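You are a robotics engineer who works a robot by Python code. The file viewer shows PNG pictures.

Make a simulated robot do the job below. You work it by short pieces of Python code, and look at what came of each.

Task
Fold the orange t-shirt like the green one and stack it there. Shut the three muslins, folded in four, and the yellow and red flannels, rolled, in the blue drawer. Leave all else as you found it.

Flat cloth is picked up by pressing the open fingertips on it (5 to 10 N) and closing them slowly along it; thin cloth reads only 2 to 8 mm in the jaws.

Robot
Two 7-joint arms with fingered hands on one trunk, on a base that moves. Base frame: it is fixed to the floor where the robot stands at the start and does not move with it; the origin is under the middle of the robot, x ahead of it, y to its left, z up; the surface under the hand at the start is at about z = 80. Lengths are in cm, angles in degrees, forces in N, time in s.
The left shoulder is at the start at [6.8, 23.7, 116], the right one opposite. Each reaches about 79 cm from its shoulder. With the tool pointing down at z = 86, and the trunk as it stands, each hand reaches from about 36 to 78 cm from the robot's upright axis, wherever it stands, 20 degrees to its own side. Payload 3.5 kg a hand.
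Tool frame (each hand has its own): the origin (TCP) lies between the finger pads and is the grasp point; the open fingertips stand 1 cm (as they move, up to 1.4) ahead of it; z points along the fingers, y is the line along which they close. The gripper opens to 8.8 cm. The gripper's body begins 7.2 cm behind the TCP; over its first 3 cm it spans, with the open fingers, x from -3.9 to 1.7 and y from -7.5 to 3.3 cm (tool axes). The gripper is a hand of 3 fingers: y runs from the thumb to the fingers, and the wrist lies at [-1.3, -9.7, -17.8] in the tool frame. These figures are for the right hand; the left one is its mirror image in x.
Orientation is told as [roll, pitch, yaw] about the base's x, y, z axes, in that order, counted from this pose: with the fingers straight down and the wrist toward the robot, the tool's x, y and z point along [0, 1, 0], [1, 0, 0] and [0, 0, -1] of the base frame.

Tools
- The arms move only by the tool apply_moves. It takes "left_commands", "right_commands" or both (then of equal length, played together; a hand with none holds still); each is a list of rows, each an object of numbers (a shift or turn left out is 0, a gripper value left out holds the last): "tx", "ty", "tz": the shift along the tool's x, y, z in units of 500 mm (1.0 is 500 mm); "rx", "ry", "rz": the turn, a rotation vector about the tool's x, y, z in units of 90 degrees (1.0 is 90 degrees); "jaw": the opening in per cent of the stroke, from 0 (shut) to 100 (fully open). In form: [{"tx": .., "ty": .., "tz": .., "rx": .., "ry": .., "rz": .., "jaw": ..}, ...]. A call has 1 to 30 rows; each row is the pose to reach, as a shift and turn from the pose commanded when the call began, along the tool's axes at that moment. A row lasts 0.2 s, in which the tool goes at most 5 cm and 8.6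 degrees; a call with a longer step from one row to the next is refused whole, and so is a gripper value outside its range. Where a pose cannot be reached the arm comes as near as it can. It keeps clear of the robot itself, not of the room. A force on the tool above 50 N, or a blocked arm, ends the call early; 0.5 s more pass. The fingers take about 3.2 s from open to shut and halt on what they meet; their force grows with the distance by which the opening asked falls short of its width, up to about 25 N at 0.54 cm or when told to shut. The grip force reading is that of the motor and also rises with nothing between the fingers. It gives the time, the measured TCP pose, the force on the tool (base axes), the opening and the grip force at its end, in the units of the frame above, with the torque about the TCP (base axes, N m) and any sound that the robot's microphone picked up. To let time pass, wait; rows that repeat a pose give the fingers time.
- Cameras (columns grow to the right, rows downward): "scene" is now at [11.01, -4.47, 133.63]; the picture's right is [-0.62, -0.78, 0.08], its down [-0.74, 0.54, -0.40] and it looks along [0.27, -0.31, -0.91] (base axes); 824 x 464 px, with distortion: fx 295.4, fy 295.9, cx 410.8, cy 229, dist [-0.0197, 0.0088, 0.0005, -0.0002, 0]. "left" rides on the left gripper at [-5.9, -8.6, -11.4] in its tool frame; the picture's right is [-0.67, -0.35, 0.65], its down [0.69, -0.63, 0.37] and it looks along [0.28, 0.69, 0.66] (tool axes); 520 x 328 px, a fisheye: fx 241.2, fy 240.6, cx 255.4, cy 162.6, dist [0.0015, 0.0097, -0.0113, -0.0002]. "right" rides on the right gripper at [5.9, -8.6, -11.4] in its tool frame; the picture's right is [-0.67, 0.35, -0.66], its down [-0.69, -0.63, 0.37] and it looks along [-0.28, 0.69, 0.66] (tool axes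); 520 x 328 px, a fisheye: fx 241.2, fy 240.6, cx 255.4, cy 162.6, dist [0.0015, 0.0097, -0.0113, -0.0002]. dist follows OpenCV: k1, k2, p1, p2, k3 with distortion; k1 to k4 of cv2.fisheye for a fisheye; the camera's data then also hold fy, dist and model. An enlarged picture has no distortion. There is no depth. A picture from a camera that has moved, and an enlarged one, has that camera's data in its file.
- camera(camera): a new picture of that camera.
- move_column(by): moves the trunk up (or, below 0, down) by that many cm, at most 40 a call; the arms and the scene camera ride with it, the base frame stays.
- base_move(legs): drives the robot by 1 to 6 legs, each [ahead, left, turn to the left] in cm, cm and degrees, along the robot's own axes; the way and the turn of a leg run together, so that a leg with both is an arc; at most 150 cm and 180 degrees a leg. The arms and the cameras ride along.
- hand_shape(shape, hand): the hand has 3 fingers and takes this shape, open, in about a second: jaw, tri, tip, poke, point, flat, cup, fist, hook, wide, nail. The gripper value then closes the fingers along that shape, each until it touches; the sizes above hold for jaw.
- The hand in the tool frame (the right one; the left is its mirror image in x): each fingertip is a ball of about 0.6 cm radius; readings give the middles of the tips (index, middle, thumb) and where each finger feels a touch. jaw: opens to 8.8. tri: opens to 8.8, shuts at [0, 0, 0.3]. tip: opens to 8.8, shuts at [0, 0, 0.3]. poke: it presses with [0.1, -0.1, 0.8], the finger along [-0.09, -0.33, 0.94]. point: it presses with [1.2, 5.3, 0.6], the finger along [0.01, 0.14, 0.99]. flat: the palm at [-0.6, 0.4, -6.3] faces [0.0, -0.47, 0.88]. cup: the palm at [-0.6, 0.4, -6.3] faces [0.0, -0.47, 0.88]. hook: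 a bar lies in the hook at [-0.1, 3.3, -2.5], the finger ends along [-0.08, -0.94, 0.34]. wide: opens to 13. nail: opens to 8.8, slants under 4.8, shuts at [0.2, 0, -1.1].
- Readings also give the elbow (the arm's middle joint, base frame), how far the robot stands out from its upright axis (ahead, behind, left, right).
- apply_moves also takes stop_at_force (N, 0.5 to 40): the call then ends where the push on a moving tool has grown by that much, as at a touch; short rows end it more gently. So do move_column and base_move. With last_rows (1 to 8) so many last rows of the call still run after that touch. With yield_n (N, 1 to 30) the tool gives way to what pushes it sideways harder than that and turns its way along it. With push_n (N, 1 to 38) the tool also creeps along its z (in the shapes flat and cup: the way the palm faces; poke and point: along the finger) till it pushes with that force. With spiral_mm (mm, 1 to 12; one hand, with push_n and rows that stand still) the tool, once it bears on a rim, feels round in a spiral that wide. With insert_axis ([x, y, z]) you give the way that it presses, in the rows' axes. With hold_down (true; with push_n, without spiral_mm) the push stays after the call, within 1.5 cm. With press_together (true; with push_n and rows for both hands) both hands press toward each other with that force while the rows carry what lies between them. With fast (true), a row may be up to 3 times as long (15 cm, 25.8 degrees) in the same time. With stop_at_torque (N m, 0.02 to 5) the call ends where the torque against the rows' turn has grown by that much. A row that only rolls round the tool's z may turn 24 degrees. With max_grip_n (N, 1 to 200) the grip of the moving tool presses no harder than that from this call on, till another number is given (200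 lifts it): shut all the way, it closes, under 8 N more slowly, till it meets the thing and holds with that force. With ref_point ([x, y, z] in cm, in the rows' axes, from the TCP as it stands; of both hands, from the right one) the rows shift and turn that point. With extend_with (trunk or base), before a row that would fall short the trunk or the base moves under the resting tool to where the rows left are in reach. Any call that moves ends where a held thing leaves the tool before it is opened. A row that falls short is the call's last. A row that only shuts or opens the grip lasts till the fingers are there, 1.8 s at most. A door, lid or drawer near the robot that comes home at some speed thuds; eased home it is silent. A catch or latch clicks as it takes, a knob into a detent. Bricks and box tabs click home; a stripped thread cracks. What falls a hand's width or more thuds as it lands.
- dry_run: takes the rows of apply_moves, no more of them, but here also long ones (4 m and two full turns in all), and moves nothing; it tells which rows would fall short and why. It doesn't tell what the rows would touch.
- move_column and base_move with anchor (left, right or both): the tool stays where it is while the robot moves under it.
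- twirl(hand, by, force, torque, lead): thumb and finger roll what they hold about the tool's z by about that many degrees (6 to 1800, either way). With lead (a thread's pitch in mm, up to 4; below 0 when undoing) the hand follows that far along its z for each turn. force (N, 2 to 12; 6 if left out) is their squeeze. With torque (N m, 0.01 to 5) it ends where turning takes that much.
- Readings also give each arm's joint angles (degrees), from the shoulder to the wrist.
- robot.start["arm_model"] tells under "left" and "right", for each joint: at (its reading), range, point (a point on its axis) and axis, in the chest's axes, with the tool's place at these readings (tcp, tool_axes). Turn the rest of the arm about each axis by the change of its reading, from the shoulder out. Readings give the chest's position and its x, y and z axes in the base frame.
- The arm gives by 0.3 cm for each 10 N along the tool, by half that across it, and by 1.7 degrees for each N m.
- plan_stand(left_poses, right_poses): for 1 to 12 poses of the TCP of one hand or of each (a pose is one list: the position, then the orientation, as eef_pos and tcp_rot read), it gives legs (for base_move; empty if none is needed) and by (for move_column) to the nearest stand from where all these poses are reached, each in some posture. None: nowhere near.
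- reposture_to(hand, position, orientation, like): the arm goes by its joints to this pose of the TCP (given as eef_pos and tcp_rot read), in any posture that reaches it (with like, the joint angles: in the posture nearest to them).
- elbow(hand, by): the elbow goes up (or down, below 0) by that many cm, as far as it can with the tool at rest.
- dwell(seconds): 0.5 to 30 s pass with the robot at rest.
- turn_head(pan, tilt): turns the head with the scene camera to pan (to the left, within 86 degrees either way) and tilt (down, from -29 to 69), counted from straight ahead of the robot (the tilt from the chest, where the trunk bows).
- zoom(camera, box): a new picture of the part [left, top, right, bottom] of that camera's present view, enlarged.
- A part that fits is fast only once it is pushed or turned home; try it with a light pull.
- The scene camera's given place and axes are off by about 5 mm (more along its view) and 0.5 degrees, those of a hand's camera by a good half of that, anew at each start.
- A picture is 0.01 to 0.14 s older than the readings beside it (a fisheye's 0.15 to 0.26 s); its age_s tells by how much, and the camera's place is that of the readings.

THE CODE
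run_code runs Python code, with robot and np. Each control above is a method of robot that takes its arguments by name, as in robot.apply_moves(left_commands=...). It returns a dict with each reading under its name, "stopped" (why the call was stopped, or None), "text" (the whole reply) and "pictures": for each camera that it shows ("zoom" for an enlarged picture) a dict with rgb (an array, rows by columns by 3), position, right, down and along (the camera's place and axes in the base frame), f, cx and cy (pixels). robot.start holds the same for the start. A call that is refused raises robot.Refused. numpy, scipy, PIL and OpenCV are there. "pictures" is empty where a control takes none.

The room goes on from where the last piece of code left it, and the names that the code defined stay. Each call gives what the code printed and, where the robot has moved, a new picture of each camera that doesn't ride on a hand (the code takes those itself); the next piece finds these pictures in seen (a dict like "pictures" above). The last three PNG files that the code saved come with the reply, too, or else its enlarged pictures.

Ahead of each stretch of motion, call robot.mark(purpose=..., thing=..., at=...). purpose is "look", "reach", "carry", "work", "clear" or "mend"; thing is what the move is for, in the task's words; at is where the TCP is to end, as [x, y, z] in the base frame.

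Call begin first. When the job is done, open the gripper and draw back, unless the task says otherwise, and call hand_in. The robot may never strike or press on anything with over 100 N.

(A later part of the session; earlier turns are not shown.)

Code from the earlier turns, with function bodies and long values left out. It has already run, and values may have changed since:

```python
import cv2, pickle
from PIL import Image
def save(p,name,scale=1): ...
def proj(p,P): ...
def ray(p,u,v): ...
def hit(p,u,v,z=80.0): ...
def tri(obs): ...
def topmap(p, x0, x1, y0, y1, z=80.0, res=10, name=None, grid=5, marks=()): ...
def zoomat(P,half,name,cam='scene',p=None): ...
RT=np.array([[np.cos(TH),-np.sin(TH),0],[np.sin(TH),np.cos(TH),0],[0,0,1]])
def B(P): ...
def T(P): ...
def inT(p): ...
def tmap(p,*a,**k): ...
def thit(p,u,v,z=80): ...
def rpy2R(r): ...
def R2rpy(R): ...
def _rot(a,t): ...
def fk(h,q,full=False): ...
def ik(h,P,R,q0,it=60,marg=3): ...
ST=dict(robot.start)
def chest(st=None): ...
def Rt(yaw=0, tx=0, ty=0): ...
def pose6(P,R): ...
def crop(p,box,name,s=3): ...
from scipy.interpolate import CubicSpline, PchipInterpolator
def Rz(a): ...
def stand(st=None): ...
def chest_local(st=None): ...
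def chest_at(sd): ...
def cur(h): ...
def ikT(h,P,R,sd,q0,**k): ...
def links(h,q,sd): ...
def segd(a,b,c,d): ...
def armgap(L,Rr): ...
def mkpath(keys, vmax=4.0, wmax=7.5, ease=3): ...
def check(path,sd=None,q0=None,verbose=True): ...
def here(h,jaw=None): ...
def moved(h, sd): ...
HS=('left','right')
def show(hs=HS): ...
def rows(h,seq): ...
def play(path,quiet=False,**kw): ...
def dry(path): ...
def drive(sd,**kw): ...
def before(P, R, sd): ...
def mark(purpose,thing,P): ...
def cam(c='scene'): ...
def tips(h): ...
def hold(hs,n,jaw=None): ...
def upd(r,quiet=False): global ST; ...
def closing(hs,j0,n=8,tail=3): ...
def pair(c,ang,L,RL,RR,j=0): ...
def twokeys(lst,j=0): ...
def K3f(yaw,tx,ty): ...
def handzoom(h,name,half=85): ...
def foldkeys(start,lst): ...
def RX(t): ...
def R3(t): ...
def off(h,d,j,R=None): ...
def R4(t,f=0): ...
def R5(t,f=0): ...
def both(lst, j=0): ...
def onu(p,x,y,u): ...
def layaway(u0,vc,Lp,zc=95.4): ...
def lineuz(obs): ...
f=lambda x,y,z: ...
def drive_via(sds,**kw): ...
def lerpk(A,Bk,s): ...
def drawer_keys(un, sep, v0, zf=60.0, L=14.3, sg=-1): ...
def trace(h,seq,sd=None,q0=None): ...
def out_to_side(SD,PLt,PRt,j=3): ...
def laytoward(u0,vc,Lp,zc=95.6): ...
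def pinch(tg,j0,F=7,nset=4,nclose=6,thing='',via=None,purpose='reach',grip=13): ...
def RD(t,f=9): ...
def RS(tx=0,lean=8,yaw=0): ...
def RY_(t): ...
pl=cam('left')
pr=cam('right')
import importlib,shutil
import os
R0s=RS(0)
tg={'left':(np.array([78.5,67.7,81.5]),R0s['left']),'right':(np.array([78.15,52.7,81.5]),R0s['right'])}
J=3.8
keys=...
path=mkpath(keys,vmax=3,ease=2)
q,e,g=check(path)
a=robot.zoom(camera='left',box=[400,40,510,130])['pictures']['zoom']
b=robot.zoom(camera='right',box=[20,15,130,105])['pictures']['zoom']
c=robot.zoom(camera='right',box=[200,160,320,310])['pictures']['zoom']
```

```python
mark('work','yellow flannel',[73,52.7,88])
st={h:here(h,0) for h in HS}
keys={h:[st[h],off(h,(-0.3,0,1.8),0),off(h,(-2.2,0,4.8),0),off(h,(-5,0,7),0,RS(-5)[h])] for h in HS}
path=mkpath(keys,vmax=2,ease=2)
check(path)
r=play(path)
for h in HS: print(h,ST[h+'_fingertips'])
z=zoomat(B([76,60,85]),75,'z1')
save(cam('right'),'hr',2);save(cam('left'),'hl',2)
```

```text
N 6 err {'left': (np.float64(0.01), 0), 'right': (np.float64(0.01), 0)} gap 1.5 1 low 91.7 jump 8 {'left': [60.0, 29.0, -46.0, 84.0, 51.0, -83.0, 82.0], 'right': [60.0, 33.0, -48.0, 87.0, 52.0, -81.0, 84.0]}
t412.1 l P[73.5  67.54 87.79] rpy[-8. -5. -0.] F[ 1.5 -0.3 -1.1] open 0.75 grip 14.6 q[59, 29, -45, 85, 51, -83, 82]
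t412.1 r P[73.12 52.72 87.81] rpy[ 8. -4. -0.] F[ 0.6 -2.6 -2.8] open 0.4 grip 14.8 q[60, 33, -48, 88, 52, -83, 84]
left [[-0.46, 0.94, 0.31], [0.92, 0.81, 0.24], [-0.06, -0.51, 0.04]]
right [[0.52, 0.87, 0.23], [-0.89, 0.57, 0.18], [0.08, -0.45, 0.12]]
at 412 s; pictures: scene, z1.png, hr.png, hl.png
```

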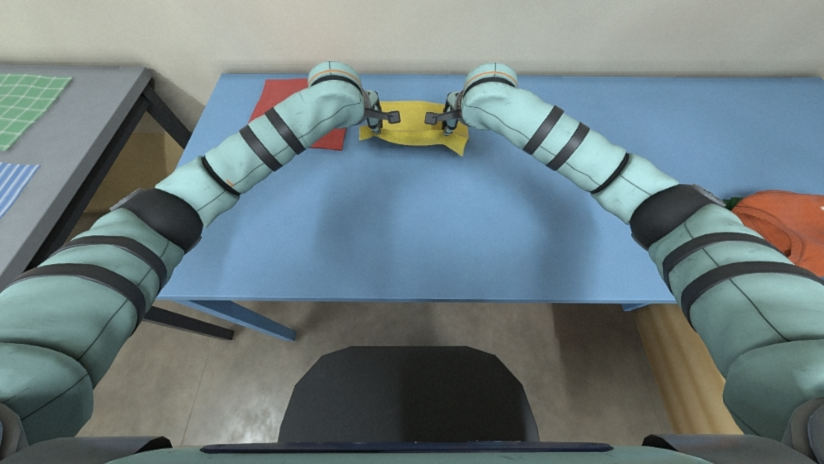

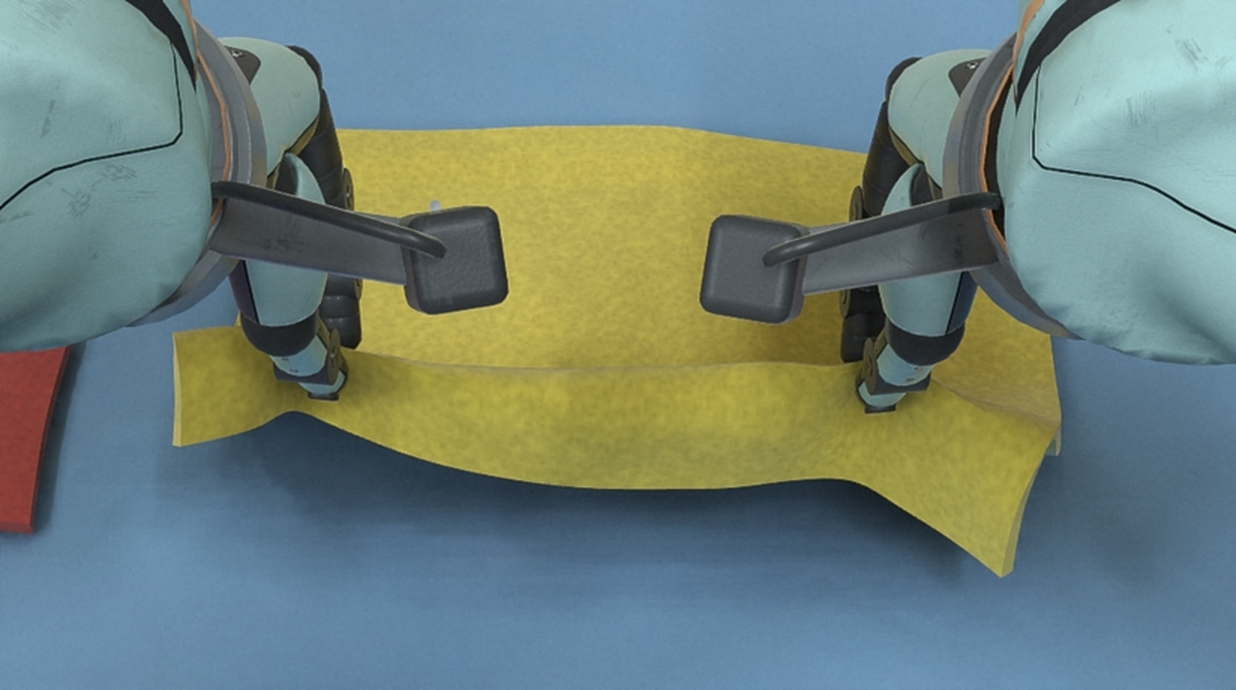

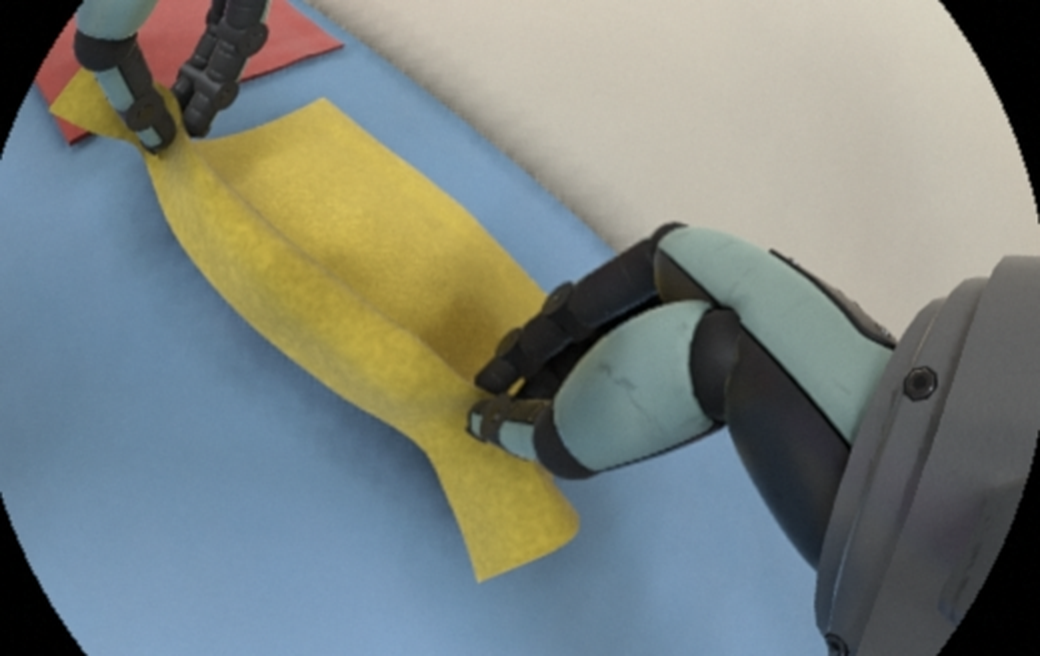

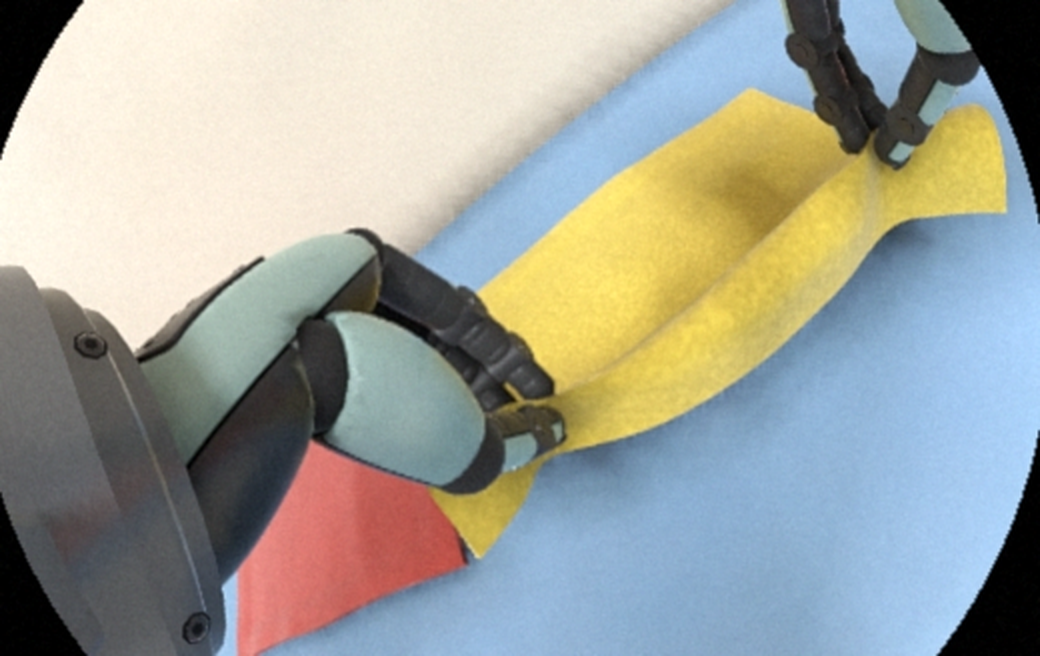

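```python
ps=z
for n,(a,b) in dict(farM=(600,126),farR=(850,153),farL=(360,129)).items(): print(n,np.round(thit(ps,a/1.5,b/1.5,80.4)+[.7,-.55,0],1))
pl=cam('left');pr=cam('right')
print('cornerR',np.round(T(tri([(pr,479/2,582/2),(pl,1006/2,211/2),(ps,1005/1.5,573/1.5)])),1))
print('cornerL',np.round(T(tri([(pr,50/2,110/2),(pl,482/2,558/2),(ps,178/1.5,444/1.5)])),1))
def sim2d(X0,drive_fn,Tend,c,mut,muc,muf,th=0.42,dt=4e-4,snap=None,hyst=0.0,h=None):
    """X0 (N,2) start; drive_fn(t)->(caps (K,2,2) capsule ends r=.6, pin (idx list, positions) or None); batched over parameters"""
    c=np.atleast_1d(c).astype(float);Bn=len(c);X=np.array(np.broadcast_to(X0,(Bn,)+X0.shape[-2:]),float);N=X.shape[1]
    h=h or 25/(N-1);V=np.zeros_like(X);g=981.;kb=(g*c**3/h/h)[:,None]   # unit node mass
    mut,muc,muf=[np.broadcast_to(np.array(a,float),(Bn,)) for a in (mut,muc,muf)]
    ks=1.2e6;kc=4e5;cc=350.;r=th/2
    I,Jx=np.nonzero(np.array([[not(-1<=j-i<=0) for j in range(N-1)] for i in range(N)]))
    Mi=np.zeros((N,len(I)));Mi[I,np.arange(len(I))]=1;Ma=np.zeros_like(Mi);Ma[Jx,np.arange(len(I))]=1;Mb=np.zeros_like(Mi);Mb[Jx+1,np.arange(len(I))]=1
    S=np.zeros((Bn,len(I)));St=np.zeros((Bn,N));Sf=None;out=[];n=int(Tend/dt);prev=None;ap=None
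    sub=np.array([0,1/3,2/3]);W=np.zeros(((N-1)*3+1,N))
    for i in range(N-1):
        for k,s in enumerate(sub): W[i*3+k,i]=1-s;W[i*3+k,i+1]=s
    W[-1,-1]=1
    Z=X[...,0]+1j*X[...,1];Vz=np.zeros_like(Z);act=None
    for it in range(n):
        t=it*dt
        caps,pin=drive_fn(t)
        E=Z[:,1:]-Z[:,:-1];L=np.abs(E);U=E/L;dV=Vz[:,1:]-Vz[:,:-1]
        f=(ks*(L-h)+150*(dV*U.conj()).real)*U
        ang=np.angle(U[:,1:]*U[:,:-1].conj());om=(dV*U.conj()).imag/L;dang=om[:,1:]-om[:,:-1]
        if ap is None: ap=np.zeros_like(ang)
        m=kb*(ang+0.02*dang)
        if hyst:
            ap=np.clip(ap+dang*dt*2,-hyst,hyst);m=m+kb*ap
        q=np.zeros_like(L);q[:,:-1]+=m;q[:,1:]-=m
        f=f-q/L*1j*U
        F=np.zeros_like(Z);F[:,:-1]+=f;F[:,1:]-=f
        F+=-1j*g-4*Vz
        pen=r-Z.imag;fn=np.where(pen>0,np.maximum(kc*pen-cc*Vz.imag,0),0)
        lim=mut[:,None]*fn;St=np.clip(St+kc*.5*Vz.real*dt,-lim,lim);F+=1j*fn-np.clip(St+cc*.5*Vz.real,-lim,lim)
        if it%25==0:
            D=(Z[:,I]-Z[:,Jx])*U[:,Jx].conj();s=np.clip(D.real,0,L[:,Jx]);act=np.nonzero((np.abs(D-s)<th+.6).any(0))[0]
            Ia,Ja=I[act],Jx[act];Mia,Maa,Mba=Mi[:,act].T,Ma[:,act].T,Mb[:,act].T
        if len(act):
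            D=Z[:,Ia]-Z[:,Ja];s=np.clip((D*U[:,Ja].conj()).real/L[:,Ja],0,1);D=D-s*E[:,Ja];d=np.abs(D)+1e-9;nn=D/d
            vr=(Vz[:,Ia]-Vz[:,Ja]-s*dV[:,Ja])*nn.conj();pen=th-d
            fn=np.where(pen>0,np.maximum(kc*.6*pen-cc*.5*vr.real,0),0);lim=muc[:,None]*fn
            Sa=np.clip(S[:,act]+kc*.3*vr.imag*dt,-lim,lim);S[:,act]=Sa
            ff=(fn-1j*np.clip(Sa+cc*.25*vr.imag,-lim,lim))*nn
            F+=ff@Mia-(ff*(1-s))@Maa-(ff*s)@Mba
        if caps is not None:
            A=caps[:,0];Bc=caps[:,1]
            vA,vB=((A-prev[0])/dt,(Bc-prev[1])/dt) if prev is not None and len(prev[0])==len(A) else (0*A,0*A)
            prev=(A,Bc)
            Pz=Z@W.T;Pv=Vz@W.T;e=Bc-A
            D=Pz[:,:,None]-A;s=np.clip((D*e.conj()).real/np.abs(e)**2,0,1);D=D-s*e;d=np.abs(D)+1e-9;nn=D/d;pen=.6+r-d
            if Sf is None or Sf.shape!=d.shape: Sf=np.zeros(d.shape)
            vr=(Pv[:,:,None]-(vA+s*(vB-vA)))*nn.conj()
            fn=np.where(pen>0,np.maximum(kc*.3*pen-cc*.25*vr.real,0),0);lim=muf[:,None,None]*fn
            Sf=np.clip(Sf+kc*.15*vr.imag*dt,-lim,lim)
            F+=((fn-1j*np.clip(Sf+cc*.12*vr.imag,-lim,lim))*nn).sum(2)@W
        else: prev=None
        if pin is not None:
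            F[:,pin[0]]+=2e5*(pin[1]-Z[:,pin[0]])-200*Vz[:,pin[0]]
        Vz=Vz+F*dt;Z=Z+Vz*dt
        if snap and it%int(snap/dt)==0: out.append((t,Z.copy(),caps))
    out.append((Tend,Z.copy(),caps))
    return out
def draw2d(out,name,x0,x1,zmax=7,sc=14,cols=None,labels=None,th=.42):
    Bn=out[0][1].shape[0];w=int((x1-x0)*sc);hh=int(zmax*sc)
    im=np.full((hh*len(out),w*Bn,3),255,np.uint8)
    for k,(t,Z,caps) in enumerate(out):
        for b in range(Bn):
            t_=np.full((hh,w,3),255,np.uint8)
            f=lambda z_:(int((z_.real-x0)*sc*4),int((hh-4-z_.imag*sc)*4))
            if caps is not None:
                for A,Bc in caps: cv2.line(t_,f(A),f(Bc),(150,150,150),int(1.2*sc),cv2.LINE_AA,2)
            for i in range(Z.shape[1]-1): cv2.line(t_,f(Z[b,i]),f(Z[b,i+1]),(220,int(200*i/Z.shape[1]),0),max(1,int(th*sc*.6)),cv2.LINE_AA,2)
            cv2.line(t_,(0,hh-4),(w,hh-4),(0,0,255),1);cv2.line(t_,(0,0),(0,hh),(0,0,0),1)
            U=np.diff(Z[b]);tot=np.degrees(np.angle(U[1:]/U[:-1]).sum())
            cv2.putText(t_,f'{t:.1f} {tot:.0f}'+(' '+labels[b] if labels and k==0 else ''),(3,11),0,.38,(0,0,0),1,cv2.LINE_AA)
            im[k*hh:(k+1)*hh,b*w:(b+1)*w]=t_
    Image.fromarray(im).save(name+'.png')
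import time
N=18;X0=np.stack([np.linspace(0,25,N),np.full(N,.21)],1)
def fn(t):
    a=min(t/1.0,1);a=a*a*(3-2*a);return None,([3],np.array([4.41+(-6*a)+1j*(.21+7.3*a)]))
t0=time.time();o=sim2d(X0,fn,1.6,[1.2,1.6,2.0,2.5],.5,.6,1.,snap=.8);print(time.time()-t0)
draw2d(o[-1:],'s2',-7,22,zmax=10,sc=11,labels=['1.2','1.6','2','2.5']);print(np.round(o[-1][1][:,[0,3,-1]],1))
```

```text
farM [91.2 60.  80.4]
farR [90.  51.9 80.4]
farL [91.1 67.7 80.4]
cornerR [68.9 49.4 84.4]
cornerL [70.4 71.5 87.3]
0.23315691947937012
[[-2.2+3.1j -1.6+7.5j 15.5+0.2j]
 [-3. +3.4j -1.6+7.5j 15.7+0.2j]
 [-3.8+3.8j -1.6+7.5j 15.9+0.2j]
 [-5. +4.8j -1.6+7.5j 16. +0.2j]]
at 412 s; pictures: s2.png
```

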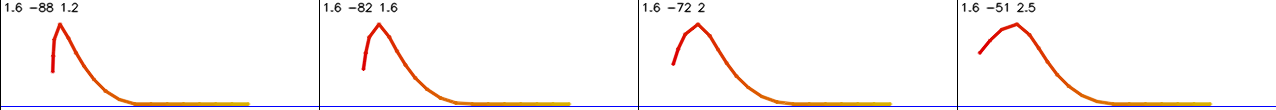

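```python
def interp(keys):
    ts=np.array([k[0] for k in keys],float);ys=np.array([k[1:] for k in keys],float)
    tt=np.linspace(ts[0],ts[-1],4000);Y=PchipInterpolator(ts,ys)(tt);n=len(tt)-1
    def f(t):
        a=min(max((t-ts[0])/(ts[-1]-ts[0]),0),1)*n;i=min(int(a),n-1);return Y[i]+(Y[i+1]-Y[i])*(a-i)
    return f
CS=[1.6,2.0,2.4,2.8]
X0=np.stack([np.linspace(0,25,N),np.full(N,.21)],1)
k=interp([(0,4.41,.21),(1,-1.6,7.5),(2.2,-12,17),(3.2,-16,23),(4.2,-16,23),(4.7,-14.5,21),(6.2,-3,9.5),(7,1.5,5.2),(7.6,1.5,4.2),(8.2,-0.5,3.6),(8.8,-2.0,2.2),(10,-2.0,2.2)])
def fn(t):
    a=k(t);return None,(([3],np.array([a[0]+1j*a[1]])) if t<9.2 else None)
t0=time.time();o=sim2d(X0,fn,10.6,CS,.5,.6,1.,snap=.2);print(time.time()-t0)
sel=[x for x in o if round(x[0],1) in (6.2,7.0,7.6,8.2,8.8,9.6,10.6)]
draw2d(sel,'s2',-19,6,zmax=8,sc=13,labels=[str(c) for c in CS])
```

```text
2.035573959350586
at 412 s; pictures: s2.png
```

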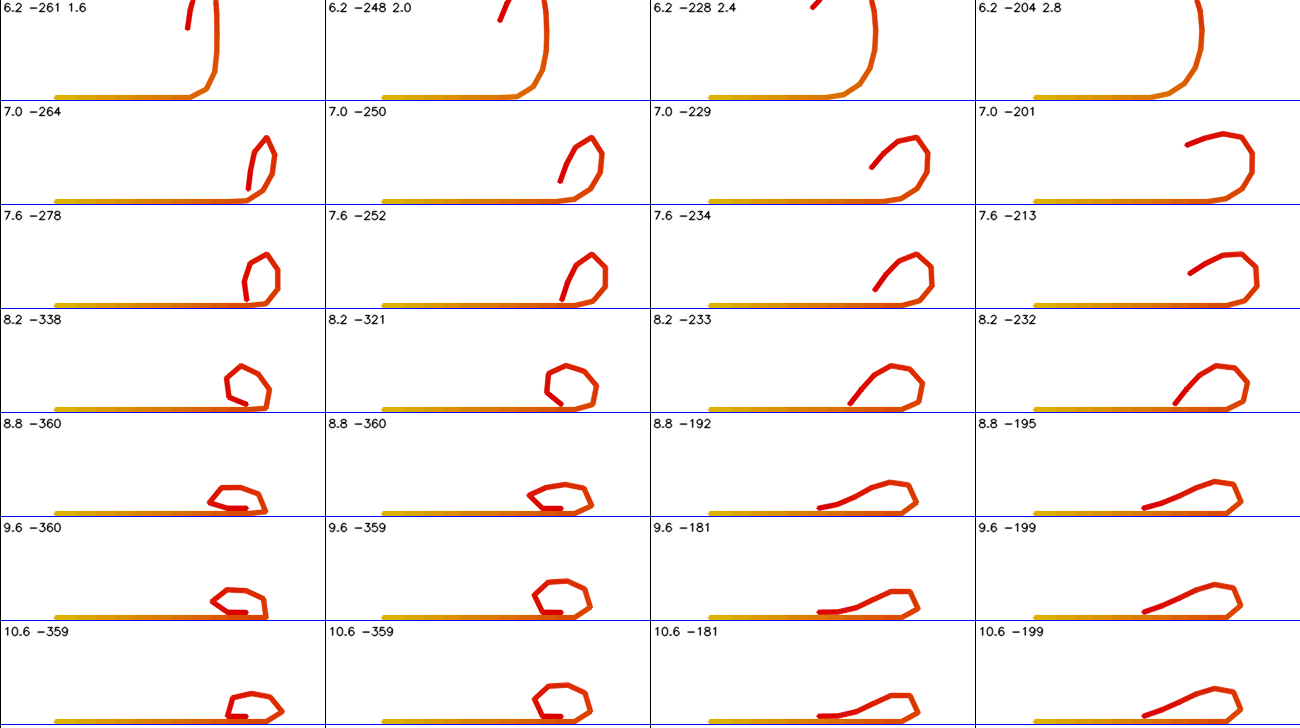

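```python
Zs=[x for x in o if round(x[0],1)==8.8][0][1][1]
Xs=np.stack([Zs.real,Zs.imag],1)
P_=[(1.6,.5,.6,1.),(2.0,.5,.6,1.),(2.4,.5,.6,1.),(2.0,.35,.8,1.),(2.0,.5,1.0,1.5)]
c_,mt,mc,mf=[np.array(a) for a in zip(*P_)]
lab=[str(p) for p in P_]
# long flat finger, slope sl (tip lower), pulled toward the robot
sl=np.radians(8)
def run_flat(zc0,zc1,trav=14):
    k=interp([(0,0,zc0+2.5),(.8,0,zc0+2.5),(1.3,0,zc0),(3.3,-trav,zc1),(3.8,-trav-1,zc1+2),(5,-trav-1,zc1+2)])
    def fn(t):
        a=k(t);tip=7.5+a[0]+1j*(a[1]+.6-7*np.tan(sl))
        return np.array([[tip,tip+12*np.exp(1j*(np.pi-sl))]]),None
    return sim2d(Xs,fn,4.6,c_,mt,mc,mf,snap=.1)
o2=run_flat(2.4,3.6)
sel=[x for x in o2 if round(x[0],1) in (0.8,1.4,1.8,2.2,2.6,3.0,3.3,4.6)]
draw2d(sel,'s2',-17,5,zmax=6.5,sc=11,labels=lab)
```

```text
at 412 s; pictures: s2.png
```

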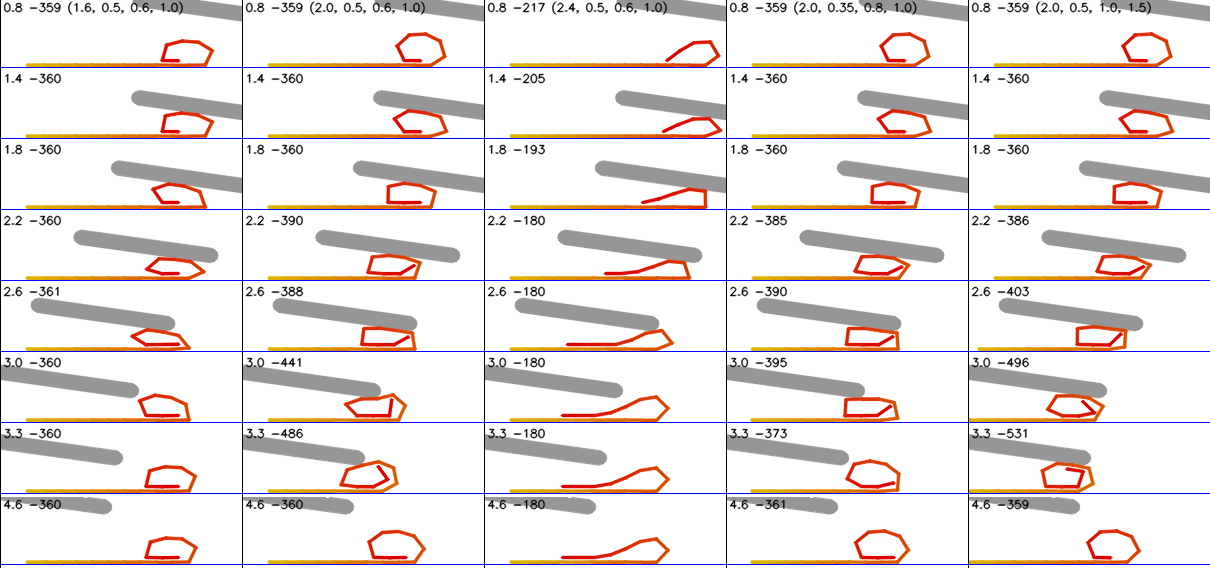

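```python
def sbs(lst,vc=60.15,sep=14.8,lean=8,du=0.0):
    # lst: (u,z,tx,jaw) for both hands side by side
    return {h:[(np.array([u+(du if h=='left' else -du)/2,vc+(sep/2 if h=='left' else -sep/2),z]),RS(tx,lean)[h],j) for u,z,tx,j in lst] for h in HS}
K1=sbs([(66,94,-15,0),(59.5,100.5,-24,0),(57,104,-28,0)],du=.3)
K2=sbs([(57,104,-28,0),(58.3,102.2,-28,0),(63,97,-31,0),(70,90,-37,0),(73.5,86.3,-42,0)],du=.3)
pa=mkpath({h:[here(h,0)]+K1[h] for h in HS},vmax=2.8,ease=3)
pb=mkpath(K2,vmax=2.2,ease=3)
q,e,g=check(pa);check(pb,q0=q)
full={h:pa[h]+pb[h] for h in HS};dry(full)
qq=np.array(ST['right_joint angles'],float)
for P,R,j in full['right'][::2]:
    qq,e=ikT('right',P,R,stand(),qq);print(np.round(P,1),np.round(qq).astype(int).tolist(),round(e,2))
```

```text
N 11 err {'left': (np.float64(0.02), 0), 'right': (np.float64(0.02), 10)} gap 1.7 10 low 87.7 jump 16 {'left': [51.0, 30.0, -38.0, 139.0, 52.0, -133.0, 111.0], 'right': [43.0, 22.0, -31.0, 141.0, 47.0, -133.0, 99.0]}
N 14 err {'left': (np.float64(0.0), 1), 'right': (np.float64(0.01), 11)} gap 1.7 1 low 87.2 jump 8 {'left': [52.0, 33.0, -63.0, 92.0, -10.0, -66.0, 115.0], 'right': [44.0, 32.0, -54.0, 93.0, -13.0, -62.0, 106.0]}
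dry: every row is in reach
left fingertips at the last pose, as now bent (base frame): [[84.4, 54.0, 86.8], [84.6, 55.3, 86.6], [83.4, 54.6, 85.9]]
right fingertips at the last pose, as now bent (base frame): [[81.8, 40.5, 86.6], [81.5, 39.1, 86.4], [80.7, 40.3, 85.9]]
[72.5 52.7 88.3] [59, 34, -47, 90, 52, -83, 86] 0.01
[69.2 52.7 91. ] [56, 37, -47, 103, 49, -90, 93] 0.01
[65.4 52.8 94.4] [53, 39, -46, 117, 48, -100, 101] 0.01
[61.6 52.8 98. ] [52, 40, -44, 128, 49, -111, 107] 0.02
[ 58.3  52.8 101.9] [52, 39, -42, 138, 52, -124, 114] 0.0
[ 56.8  52.8 104. ] [43, 22, -31, 141, 47, -133, 99] 0.02
[ 58.   52.8 102.4] [43, 26, -33, 139, 42, -125, 98] 0.01
[60.7 52.8 99.3] [42, 32, -38, 133, 33, -110, 96] 0.01
[63.4 52.8 96.4] [42, 35, -43, 126, 24, -97, 96] 0.01
[66.3 52.8 93.5] [43, 36, -47, 118, 15, -86, 96] 0.01
[69.2 52.8 90.7] [44, 36, -50, 109, 6, -76, 98] 0.01
[72.  52.8 87.8] [44, 34, -53, 99, -6, -66, 102] 0.01
[73.4 52.8 86.3] [44, 32, -54, 93, -13, -62, 106] 0.01
at 412 s; pictures: scene
```

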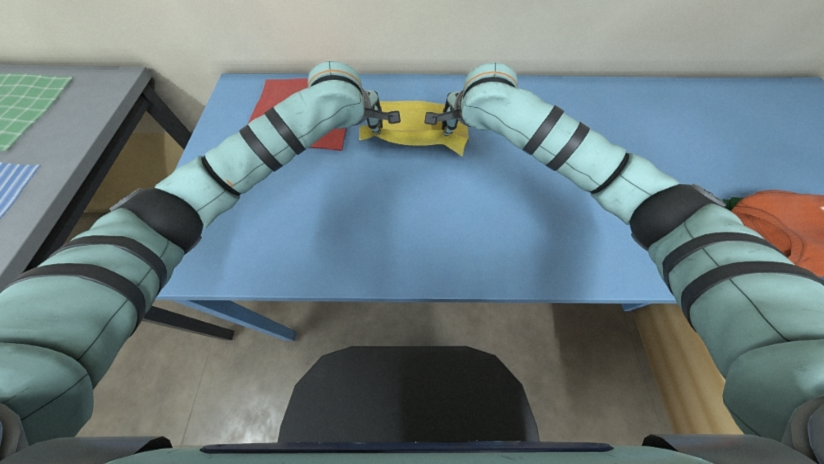

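```python
K1=sbs([(66.5,94,-15,0),(61.5,100,-24,0),(59.5,103.6,-28,0)],du=.3)
pa=mkpath({h:[here(h,0)]+K1[h] for h in HS},vmax=2.8,ease=3)
mark('work','yellow flannel',K1['right'][-1][0])
r=play(pa)
for h in HS: print(h,ST[h+'_fingertips'])
z=zoomat(B([60,60,97]),100,'z1')
save(cam('right'),'hr',2);save(cam('left'),'hl',2)
```

```text
t414.6 l P[ 59.67  67.49 103.63] rpy[ -8. -28.   0.] F[ 1.9  1.  -1.3] open 0.72 grip 14.9 q[53, 33, -39, 135, 50, -125, 108]
t414.6 r P[ 59.24  52.7  103.49] rpy[  8. -28.   0.] F[-1.2 -0.3 -1.8] open 0.33 grip 14.7 q[54, 38, -41, 137, 51, -123, 112]
left [[-0.63, 0.92, 0.35], [0.97, 0.88, 0.31], [-0.2, -0.51, 0.09]]
right [[0.52, 0.87, 0.23], [-0.89, 0.57, 0.18], [0.08, -0.45, 0.12]]
at 417 s; pictures: scene, z1.png, hr.png, hl.png
```

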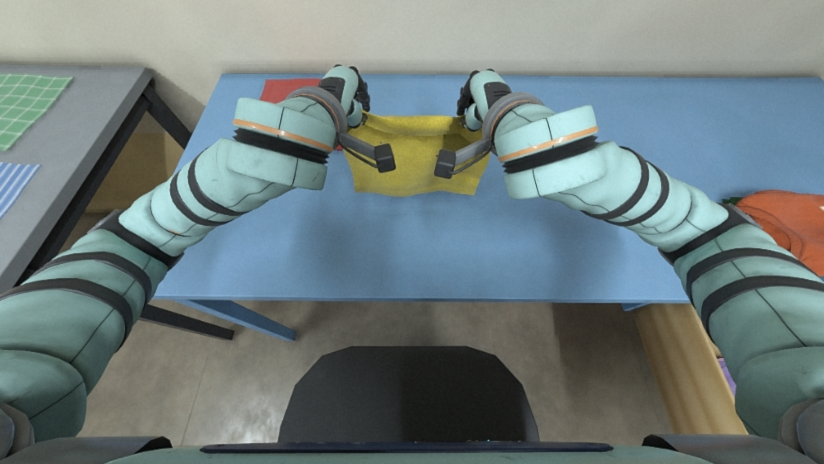

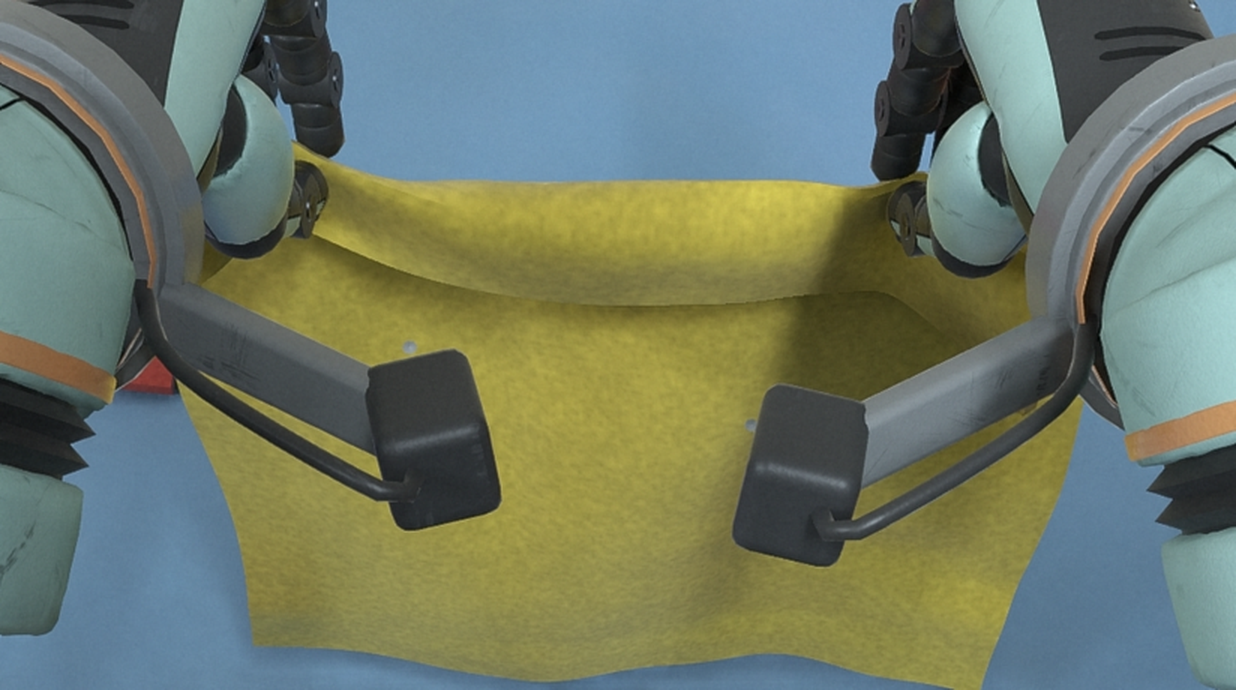

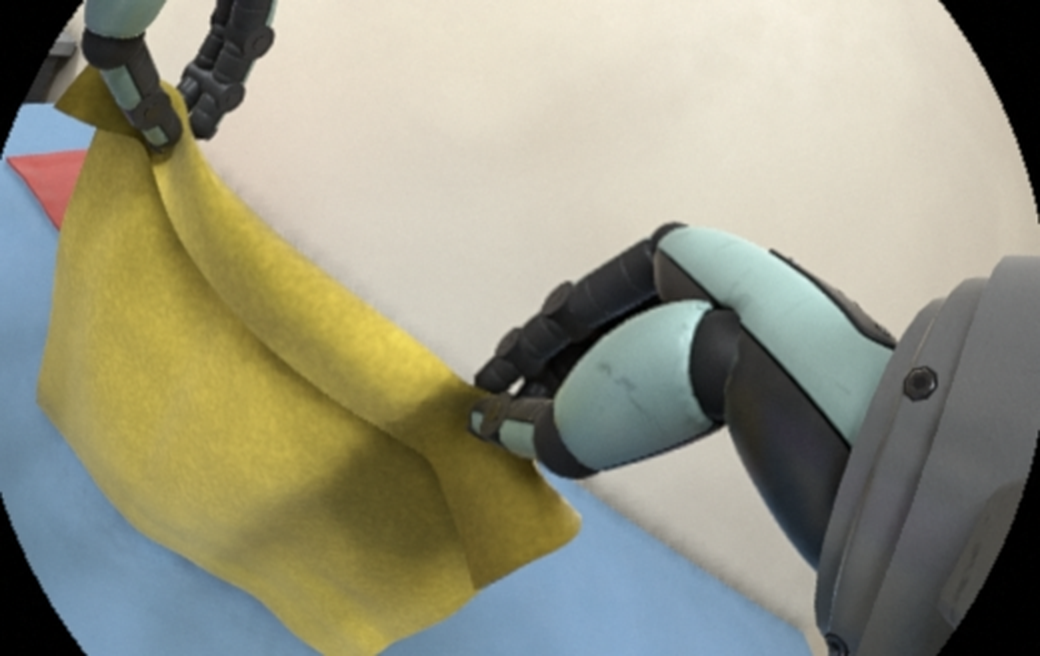

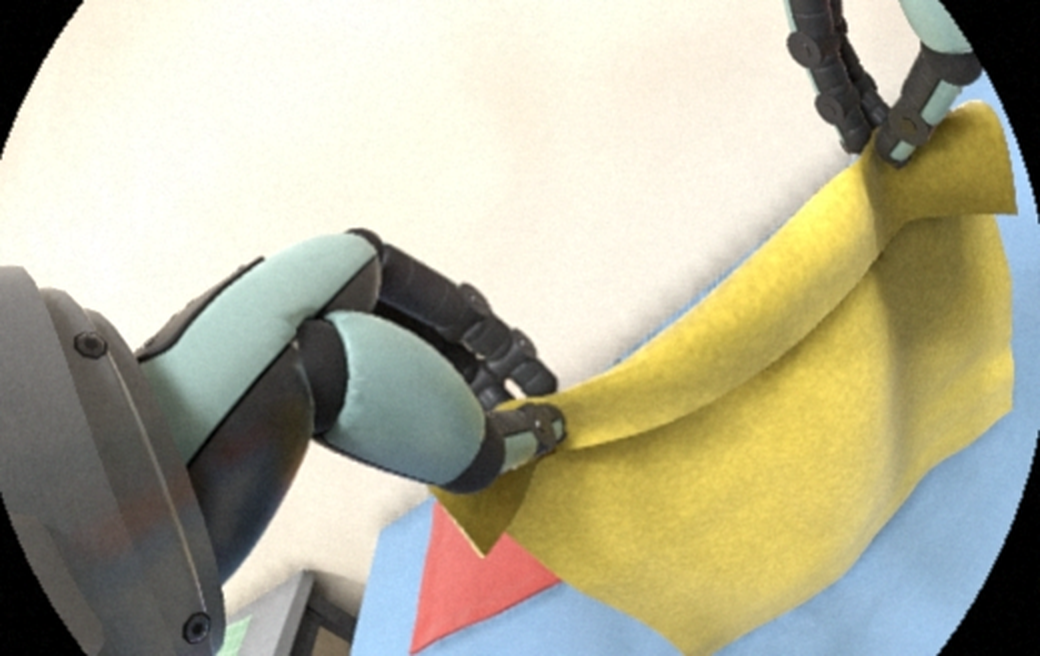

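```python
ps=z;pl=cam('left');pr=cam('right')
print('botL',np.round(T(tri([(pr,38/2,398/2),(ps,254/1.5,645/1.5)])),1))
print('botR',np.round(T(tri([(pl,1012/2,408/2),(ps,982/1.5,690/1.5)])),1))
print('hemR',np.round(T(tri([(pr,476/2,589/2),(pl,1017/2,214/2)])),1))
print('hemL',np.round(T(tri([(pr,55/2,107/2),(pl,485/2,555/2)])),1))
print('kinkR',np.round(T(tri([(pr,430/2,460/2),(ps,885/1.5,292/1.5)])),1))
def oncurve(p,uv,p2,pts):
    # point on the ray of p through uv that projects on the polyline pts of p2
    d=ray(p,*uv);S=np.linspace(5,90,1700);P=np.array(p['position'])+S[:,None]*d;w=proj(p2,P);pts=np.array(pts,float)
    cur_=np.concatenate([np.linspace(pts[i],pts[i+1],30) for i in range(len(pts)-1)])
    D=np.linalg.norm(w[:,None]-cur_[None],axis=2).min(1);i=np.nanargmin(D);return np.round(T(P[i]),1),round(D[i],1)
hem=[(152/2,160/2),(165/2,225/2),(205/2,290/2),(260/2,345/2),(340/2,405/2),(430/2,460/2)]
for uv in ((500,298),(640,305),(780,298)): print(oncurve(ps,(uv[0]/1.5,uv[1]/1.5),pr,hem))
bot=[(38/2,398/2),(80/2,470/2),(140/2,535/2),(250/2,595/2),(330/2,655/2)]
for uv in ((400,657),(550,681),(770,655)): print(oncurve(ps,(uv[0]/1.5,uv[1]/1.5),pr,bot))
```

```text
botL [61.4 72.8 81.4]
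botR [59.3 47.  81.8]
hemR [55.9 49.9 99.4]
hemL [ 56.1  70.2 102.9]
kinkR [ 56.2  53.9 102.9]
(array([ 54.9,  62.7, 103.8]), np.float64(3.4))
(array([ 56. ,  59.5, 102.6]), np.float64(0.1))
(array([ 56.3,  56.3, 102.5]), np.float64(0.0))
(array([61.1, 67.5, 80.4]), np.float64(0.2))
(array([63. , 62.3, 76. ]), np.float64(0.3))
(array([66.5, 53.4, 72.7]), np.float64(0.9))
at 417 s; pictures: none, as the robot has not moved
```

```python
K2=sbs([(61.7,102.4,-28,0),(66.3,97.6,-32,0),(73,90.4,-39,0),(76.3,86.6,-44,0)],du=.3)
pb=mkpath({h:[here(h,0)]+K2[h] for h in HS},vmax=2.2,ease=3)
q,e,g=check(pb)
mark('work','yellow flannel',K2['right'][-1][0])
r=play(pb)
for h in HS: print(h,ST[h+'_fingertips'])
z=zoomat(B([69,60,82]),75,'z1')
save(cam('right'),'hr',2);save(cam('left'),'hl',2)
```

```text
N 13 err {'left': (np.float64(0.01), 10), 'right': (np.float64(0.01), 10)} gap 1.7 2 low 87.0 jump 7 {'left': [53.0, 31.0, -61.0, 84.0, -14.0, -60.0, 114.0], 'right': [52.0, 33.0, -62.0, 86.0, -14.0, -61.0, 116.0]}
t420.4 l P[76.48 67.55 86.59] rpy[ -8. -44.  -0.] F[0.7 2.6 0.5] open 0.72 grip 15.2 q[52, 31, -61, 85, -14, -60, 113]
t420.4 r P[76.23 52.71 86.56] rpy[  8. -44.   0.] F[-1.1 -0.4 -0.9] open 0.33 grip 14.5 q[52, 33, -62, 87, -14, -61, 115]
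left [[-0.63, 0.92, 0.35], [1.07, 0.92, 0.34], [-0.21, -0.33, 0.07]]
right [[0.52, 0.87, 0.23], [-0.93, 0.53, 0.32], [0.13, -0.4, 0.17]]
at 420 s; pictures: scene, z1.png, hr.png, hl.png
```

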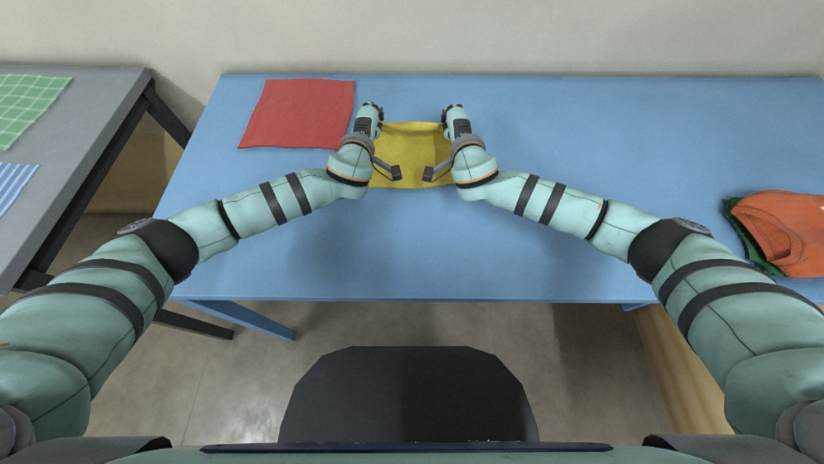

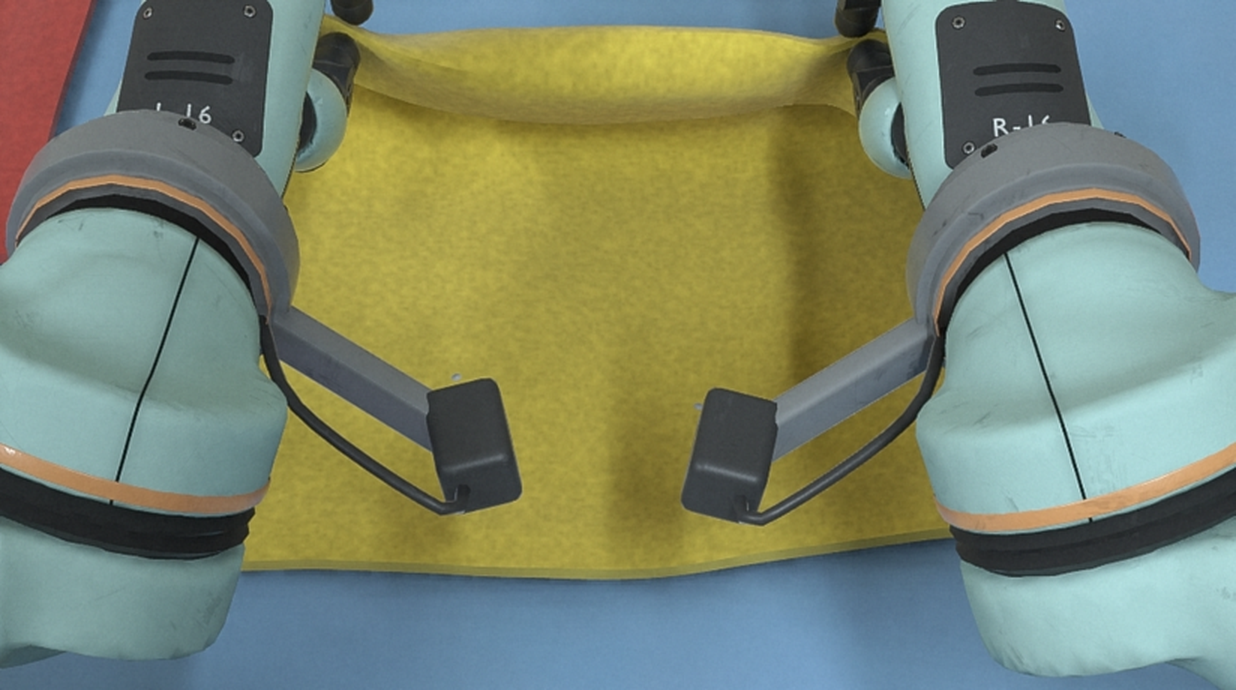

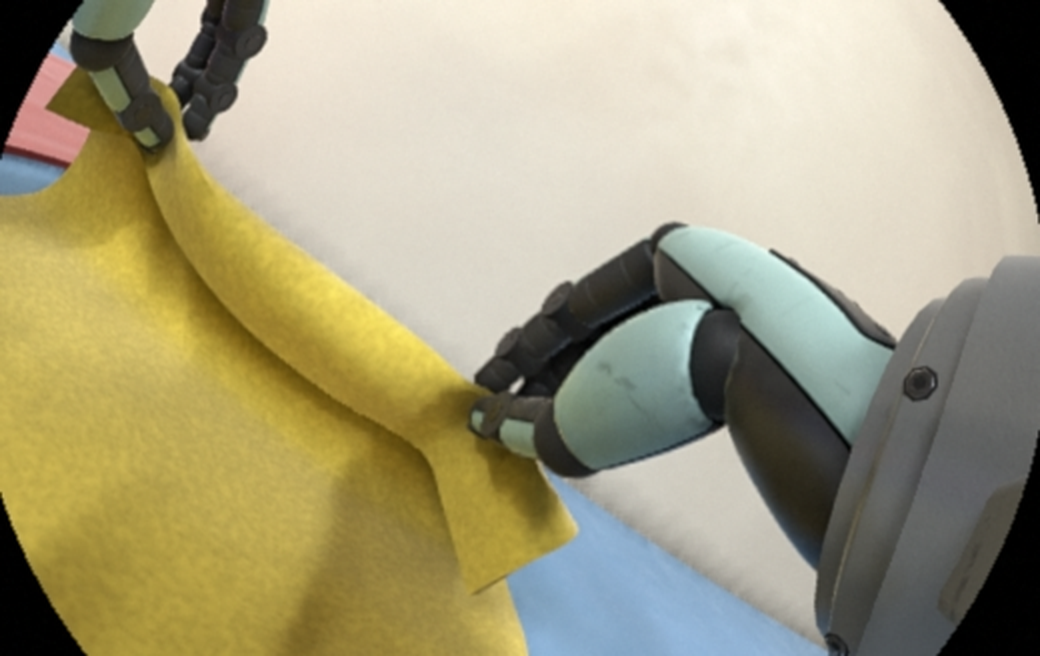

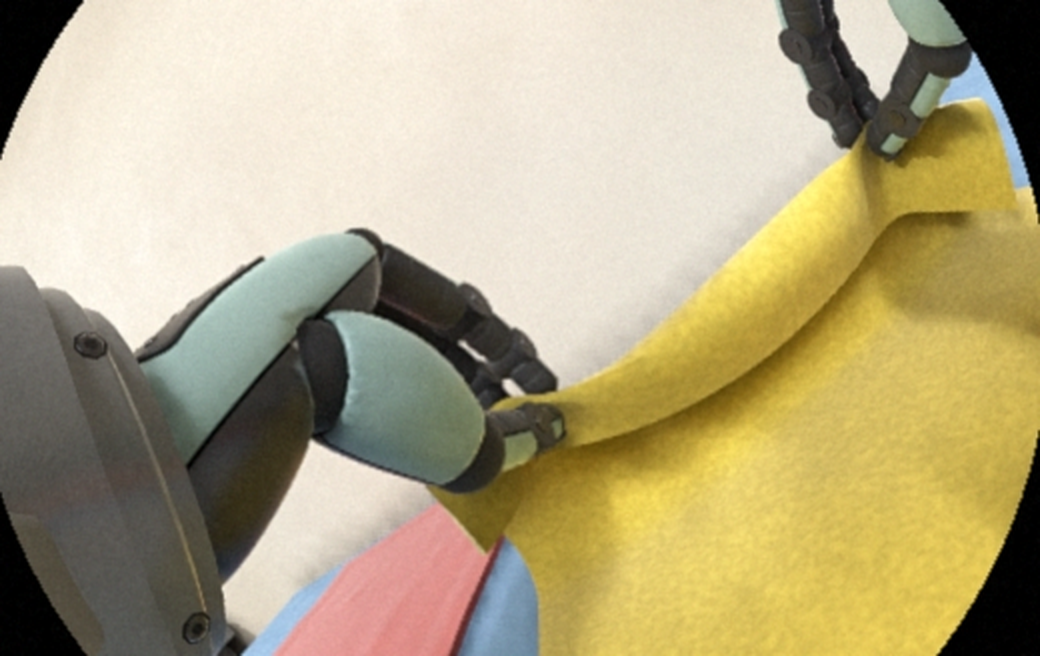

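```python
ps=z;pl=cam('left');pr=cam('right')
print('hemR',np.round(T(tri([(pr,472/2,594/2),(pl,1014/2,211/2)])),1))
print('hemL',np.round(T(tri([(pr,46/2,107/2),(pl,487/2,553/2)])),1))
print('crestR',np.round(T(tri([(pr,578/2,530/2),(pl,985/2,100/2)])),1))
hemr=[(148/2,170/2),(165/2,230/2),(205/2,287/2),(260/2,342/2),(340/2,402/2),(428/2,455/2)]
heml=[(570/2,447/2),(640/2,428/2),(710/2,398/2),(780/2,345/2),(840/2,285/2),(895/2,218/2)]
for uv in ((450,110),(530,121),(620,124),(710,118),(800,104)): print(oncurve(ps,(uv[0]/1.5,uv[1]/1.5),pr,hemr),oncurve(ps,(uv[0]/1.5,uv[1]/1.5),pl,heml))
for uv in ((260,565),(450,567),(620,574),(800,548),(940,534)): print('tail',np.round(thit(ps,uv[0]/1.5,uv[1]/1.5,80.2)+[.7,-.55,0],1))
# side profile of the left edge, seen by the right camera, on the plane v=72.4
for uv in ((0,195),(40,192),(65,178),(80,155),(92,132)):
    d=RT.T@ray(pr,uv[0]/2,uv[1]/2);o_=T(pr['position']);print('edgeL',np.round(o_+d*(72.4-o_[1])/d[1],1))
```

```text
hemR [74.2 49.8 81.5]
hemL [73.  70.1 85. ]
crestR [73.1 49.4 85.6]
(array([74.5, 64.6, 85.3]), np.float64(0.1)) (array([75.5, 64.7, 84.3]), np.float64(0.2))
(array([75. , 62.5, 84.4]), np.float64(0.2)) (array([75.7, 62.5, 83.6]), np.float64(0.4))
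(array([75.1, 60. , 84.1]), np.float64(0.1)) (array([75.8, 60. , 83.5]), np.float64(0.2))
(array([75.4, 57.4, 84.2]), np.float64(0.7)) (array([76.1, 57.4, 83.4]), np.float64(0.5))
(array([75.8, 54.9, 84.2]), np.float64(0.6)) (array([76.6, 54.8, 83.5]), np.float64(0.0))
tail [63.6 69.1 80.2]
tail [63.5 64.  80.2]
tail [63.3 59.4 80.2]
tail [64.2 54.5 80.2]
tail [64.7 50.6 80.2]
edgeL [75.  72.4 80.6]
edgeL [77.3 72.4 80.9]
edgeL [78.5 72.4 81.8]
edgeL [78.6 72.4 83. ]
edgeL [78.5 72.4 84.1]
at 420 s; pictures: none, as the robot has not moved
```

```python
K3=sbs([(78.2,84.8,-45,0),(79.0,83.5,-46,0),(78.2,82.7,-46,0),(76.6,82.2,-46,0)],du=.3)
pb=mkpath({h:[here(h,0)]+K3[h] for h in HS},vmax=1.1,ease=2)
q,e,g=check(pb)
mark('work','yellow flannel',K3['right'][-1][0])
r=play(pb)
z=zoomat(B([76,60,82]),62,'z1')
save(cam('right'),'hr',2);save(cam('left'),'hl',2)
```

```text
N 8 err {'left': (np.float64(0.01), 5), 'right': (np.float64(0.01), 5)} gap 1.7 0 low 82.1 jump 4 {'left': [50.0, 26.0, -63.0, 74.0, -27.0, -55.0, 122.0], 'right': [50.0, 29.0, -64.0, 77.0, -27.0, -57.0, 124.0]}
t422.5 l P[76.74 67.57 82.23] rpy[ -8. -46.   0.] F[2.3 1.8 0.6] open 0.72 grip 14.7 q[50, 27, -63, 76, -27, -56, 122]
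t422.5 r P[76.46 52.73 82.27] rpy[  8. -46.   0.] F[-0.5 -0.5 -0.6] open 0.3 grip 15.1 q[50, 29, -64, 78, -26, -57, 123]
at 422 s; pictures: scene, z1.png, hr.png, hl.png
```

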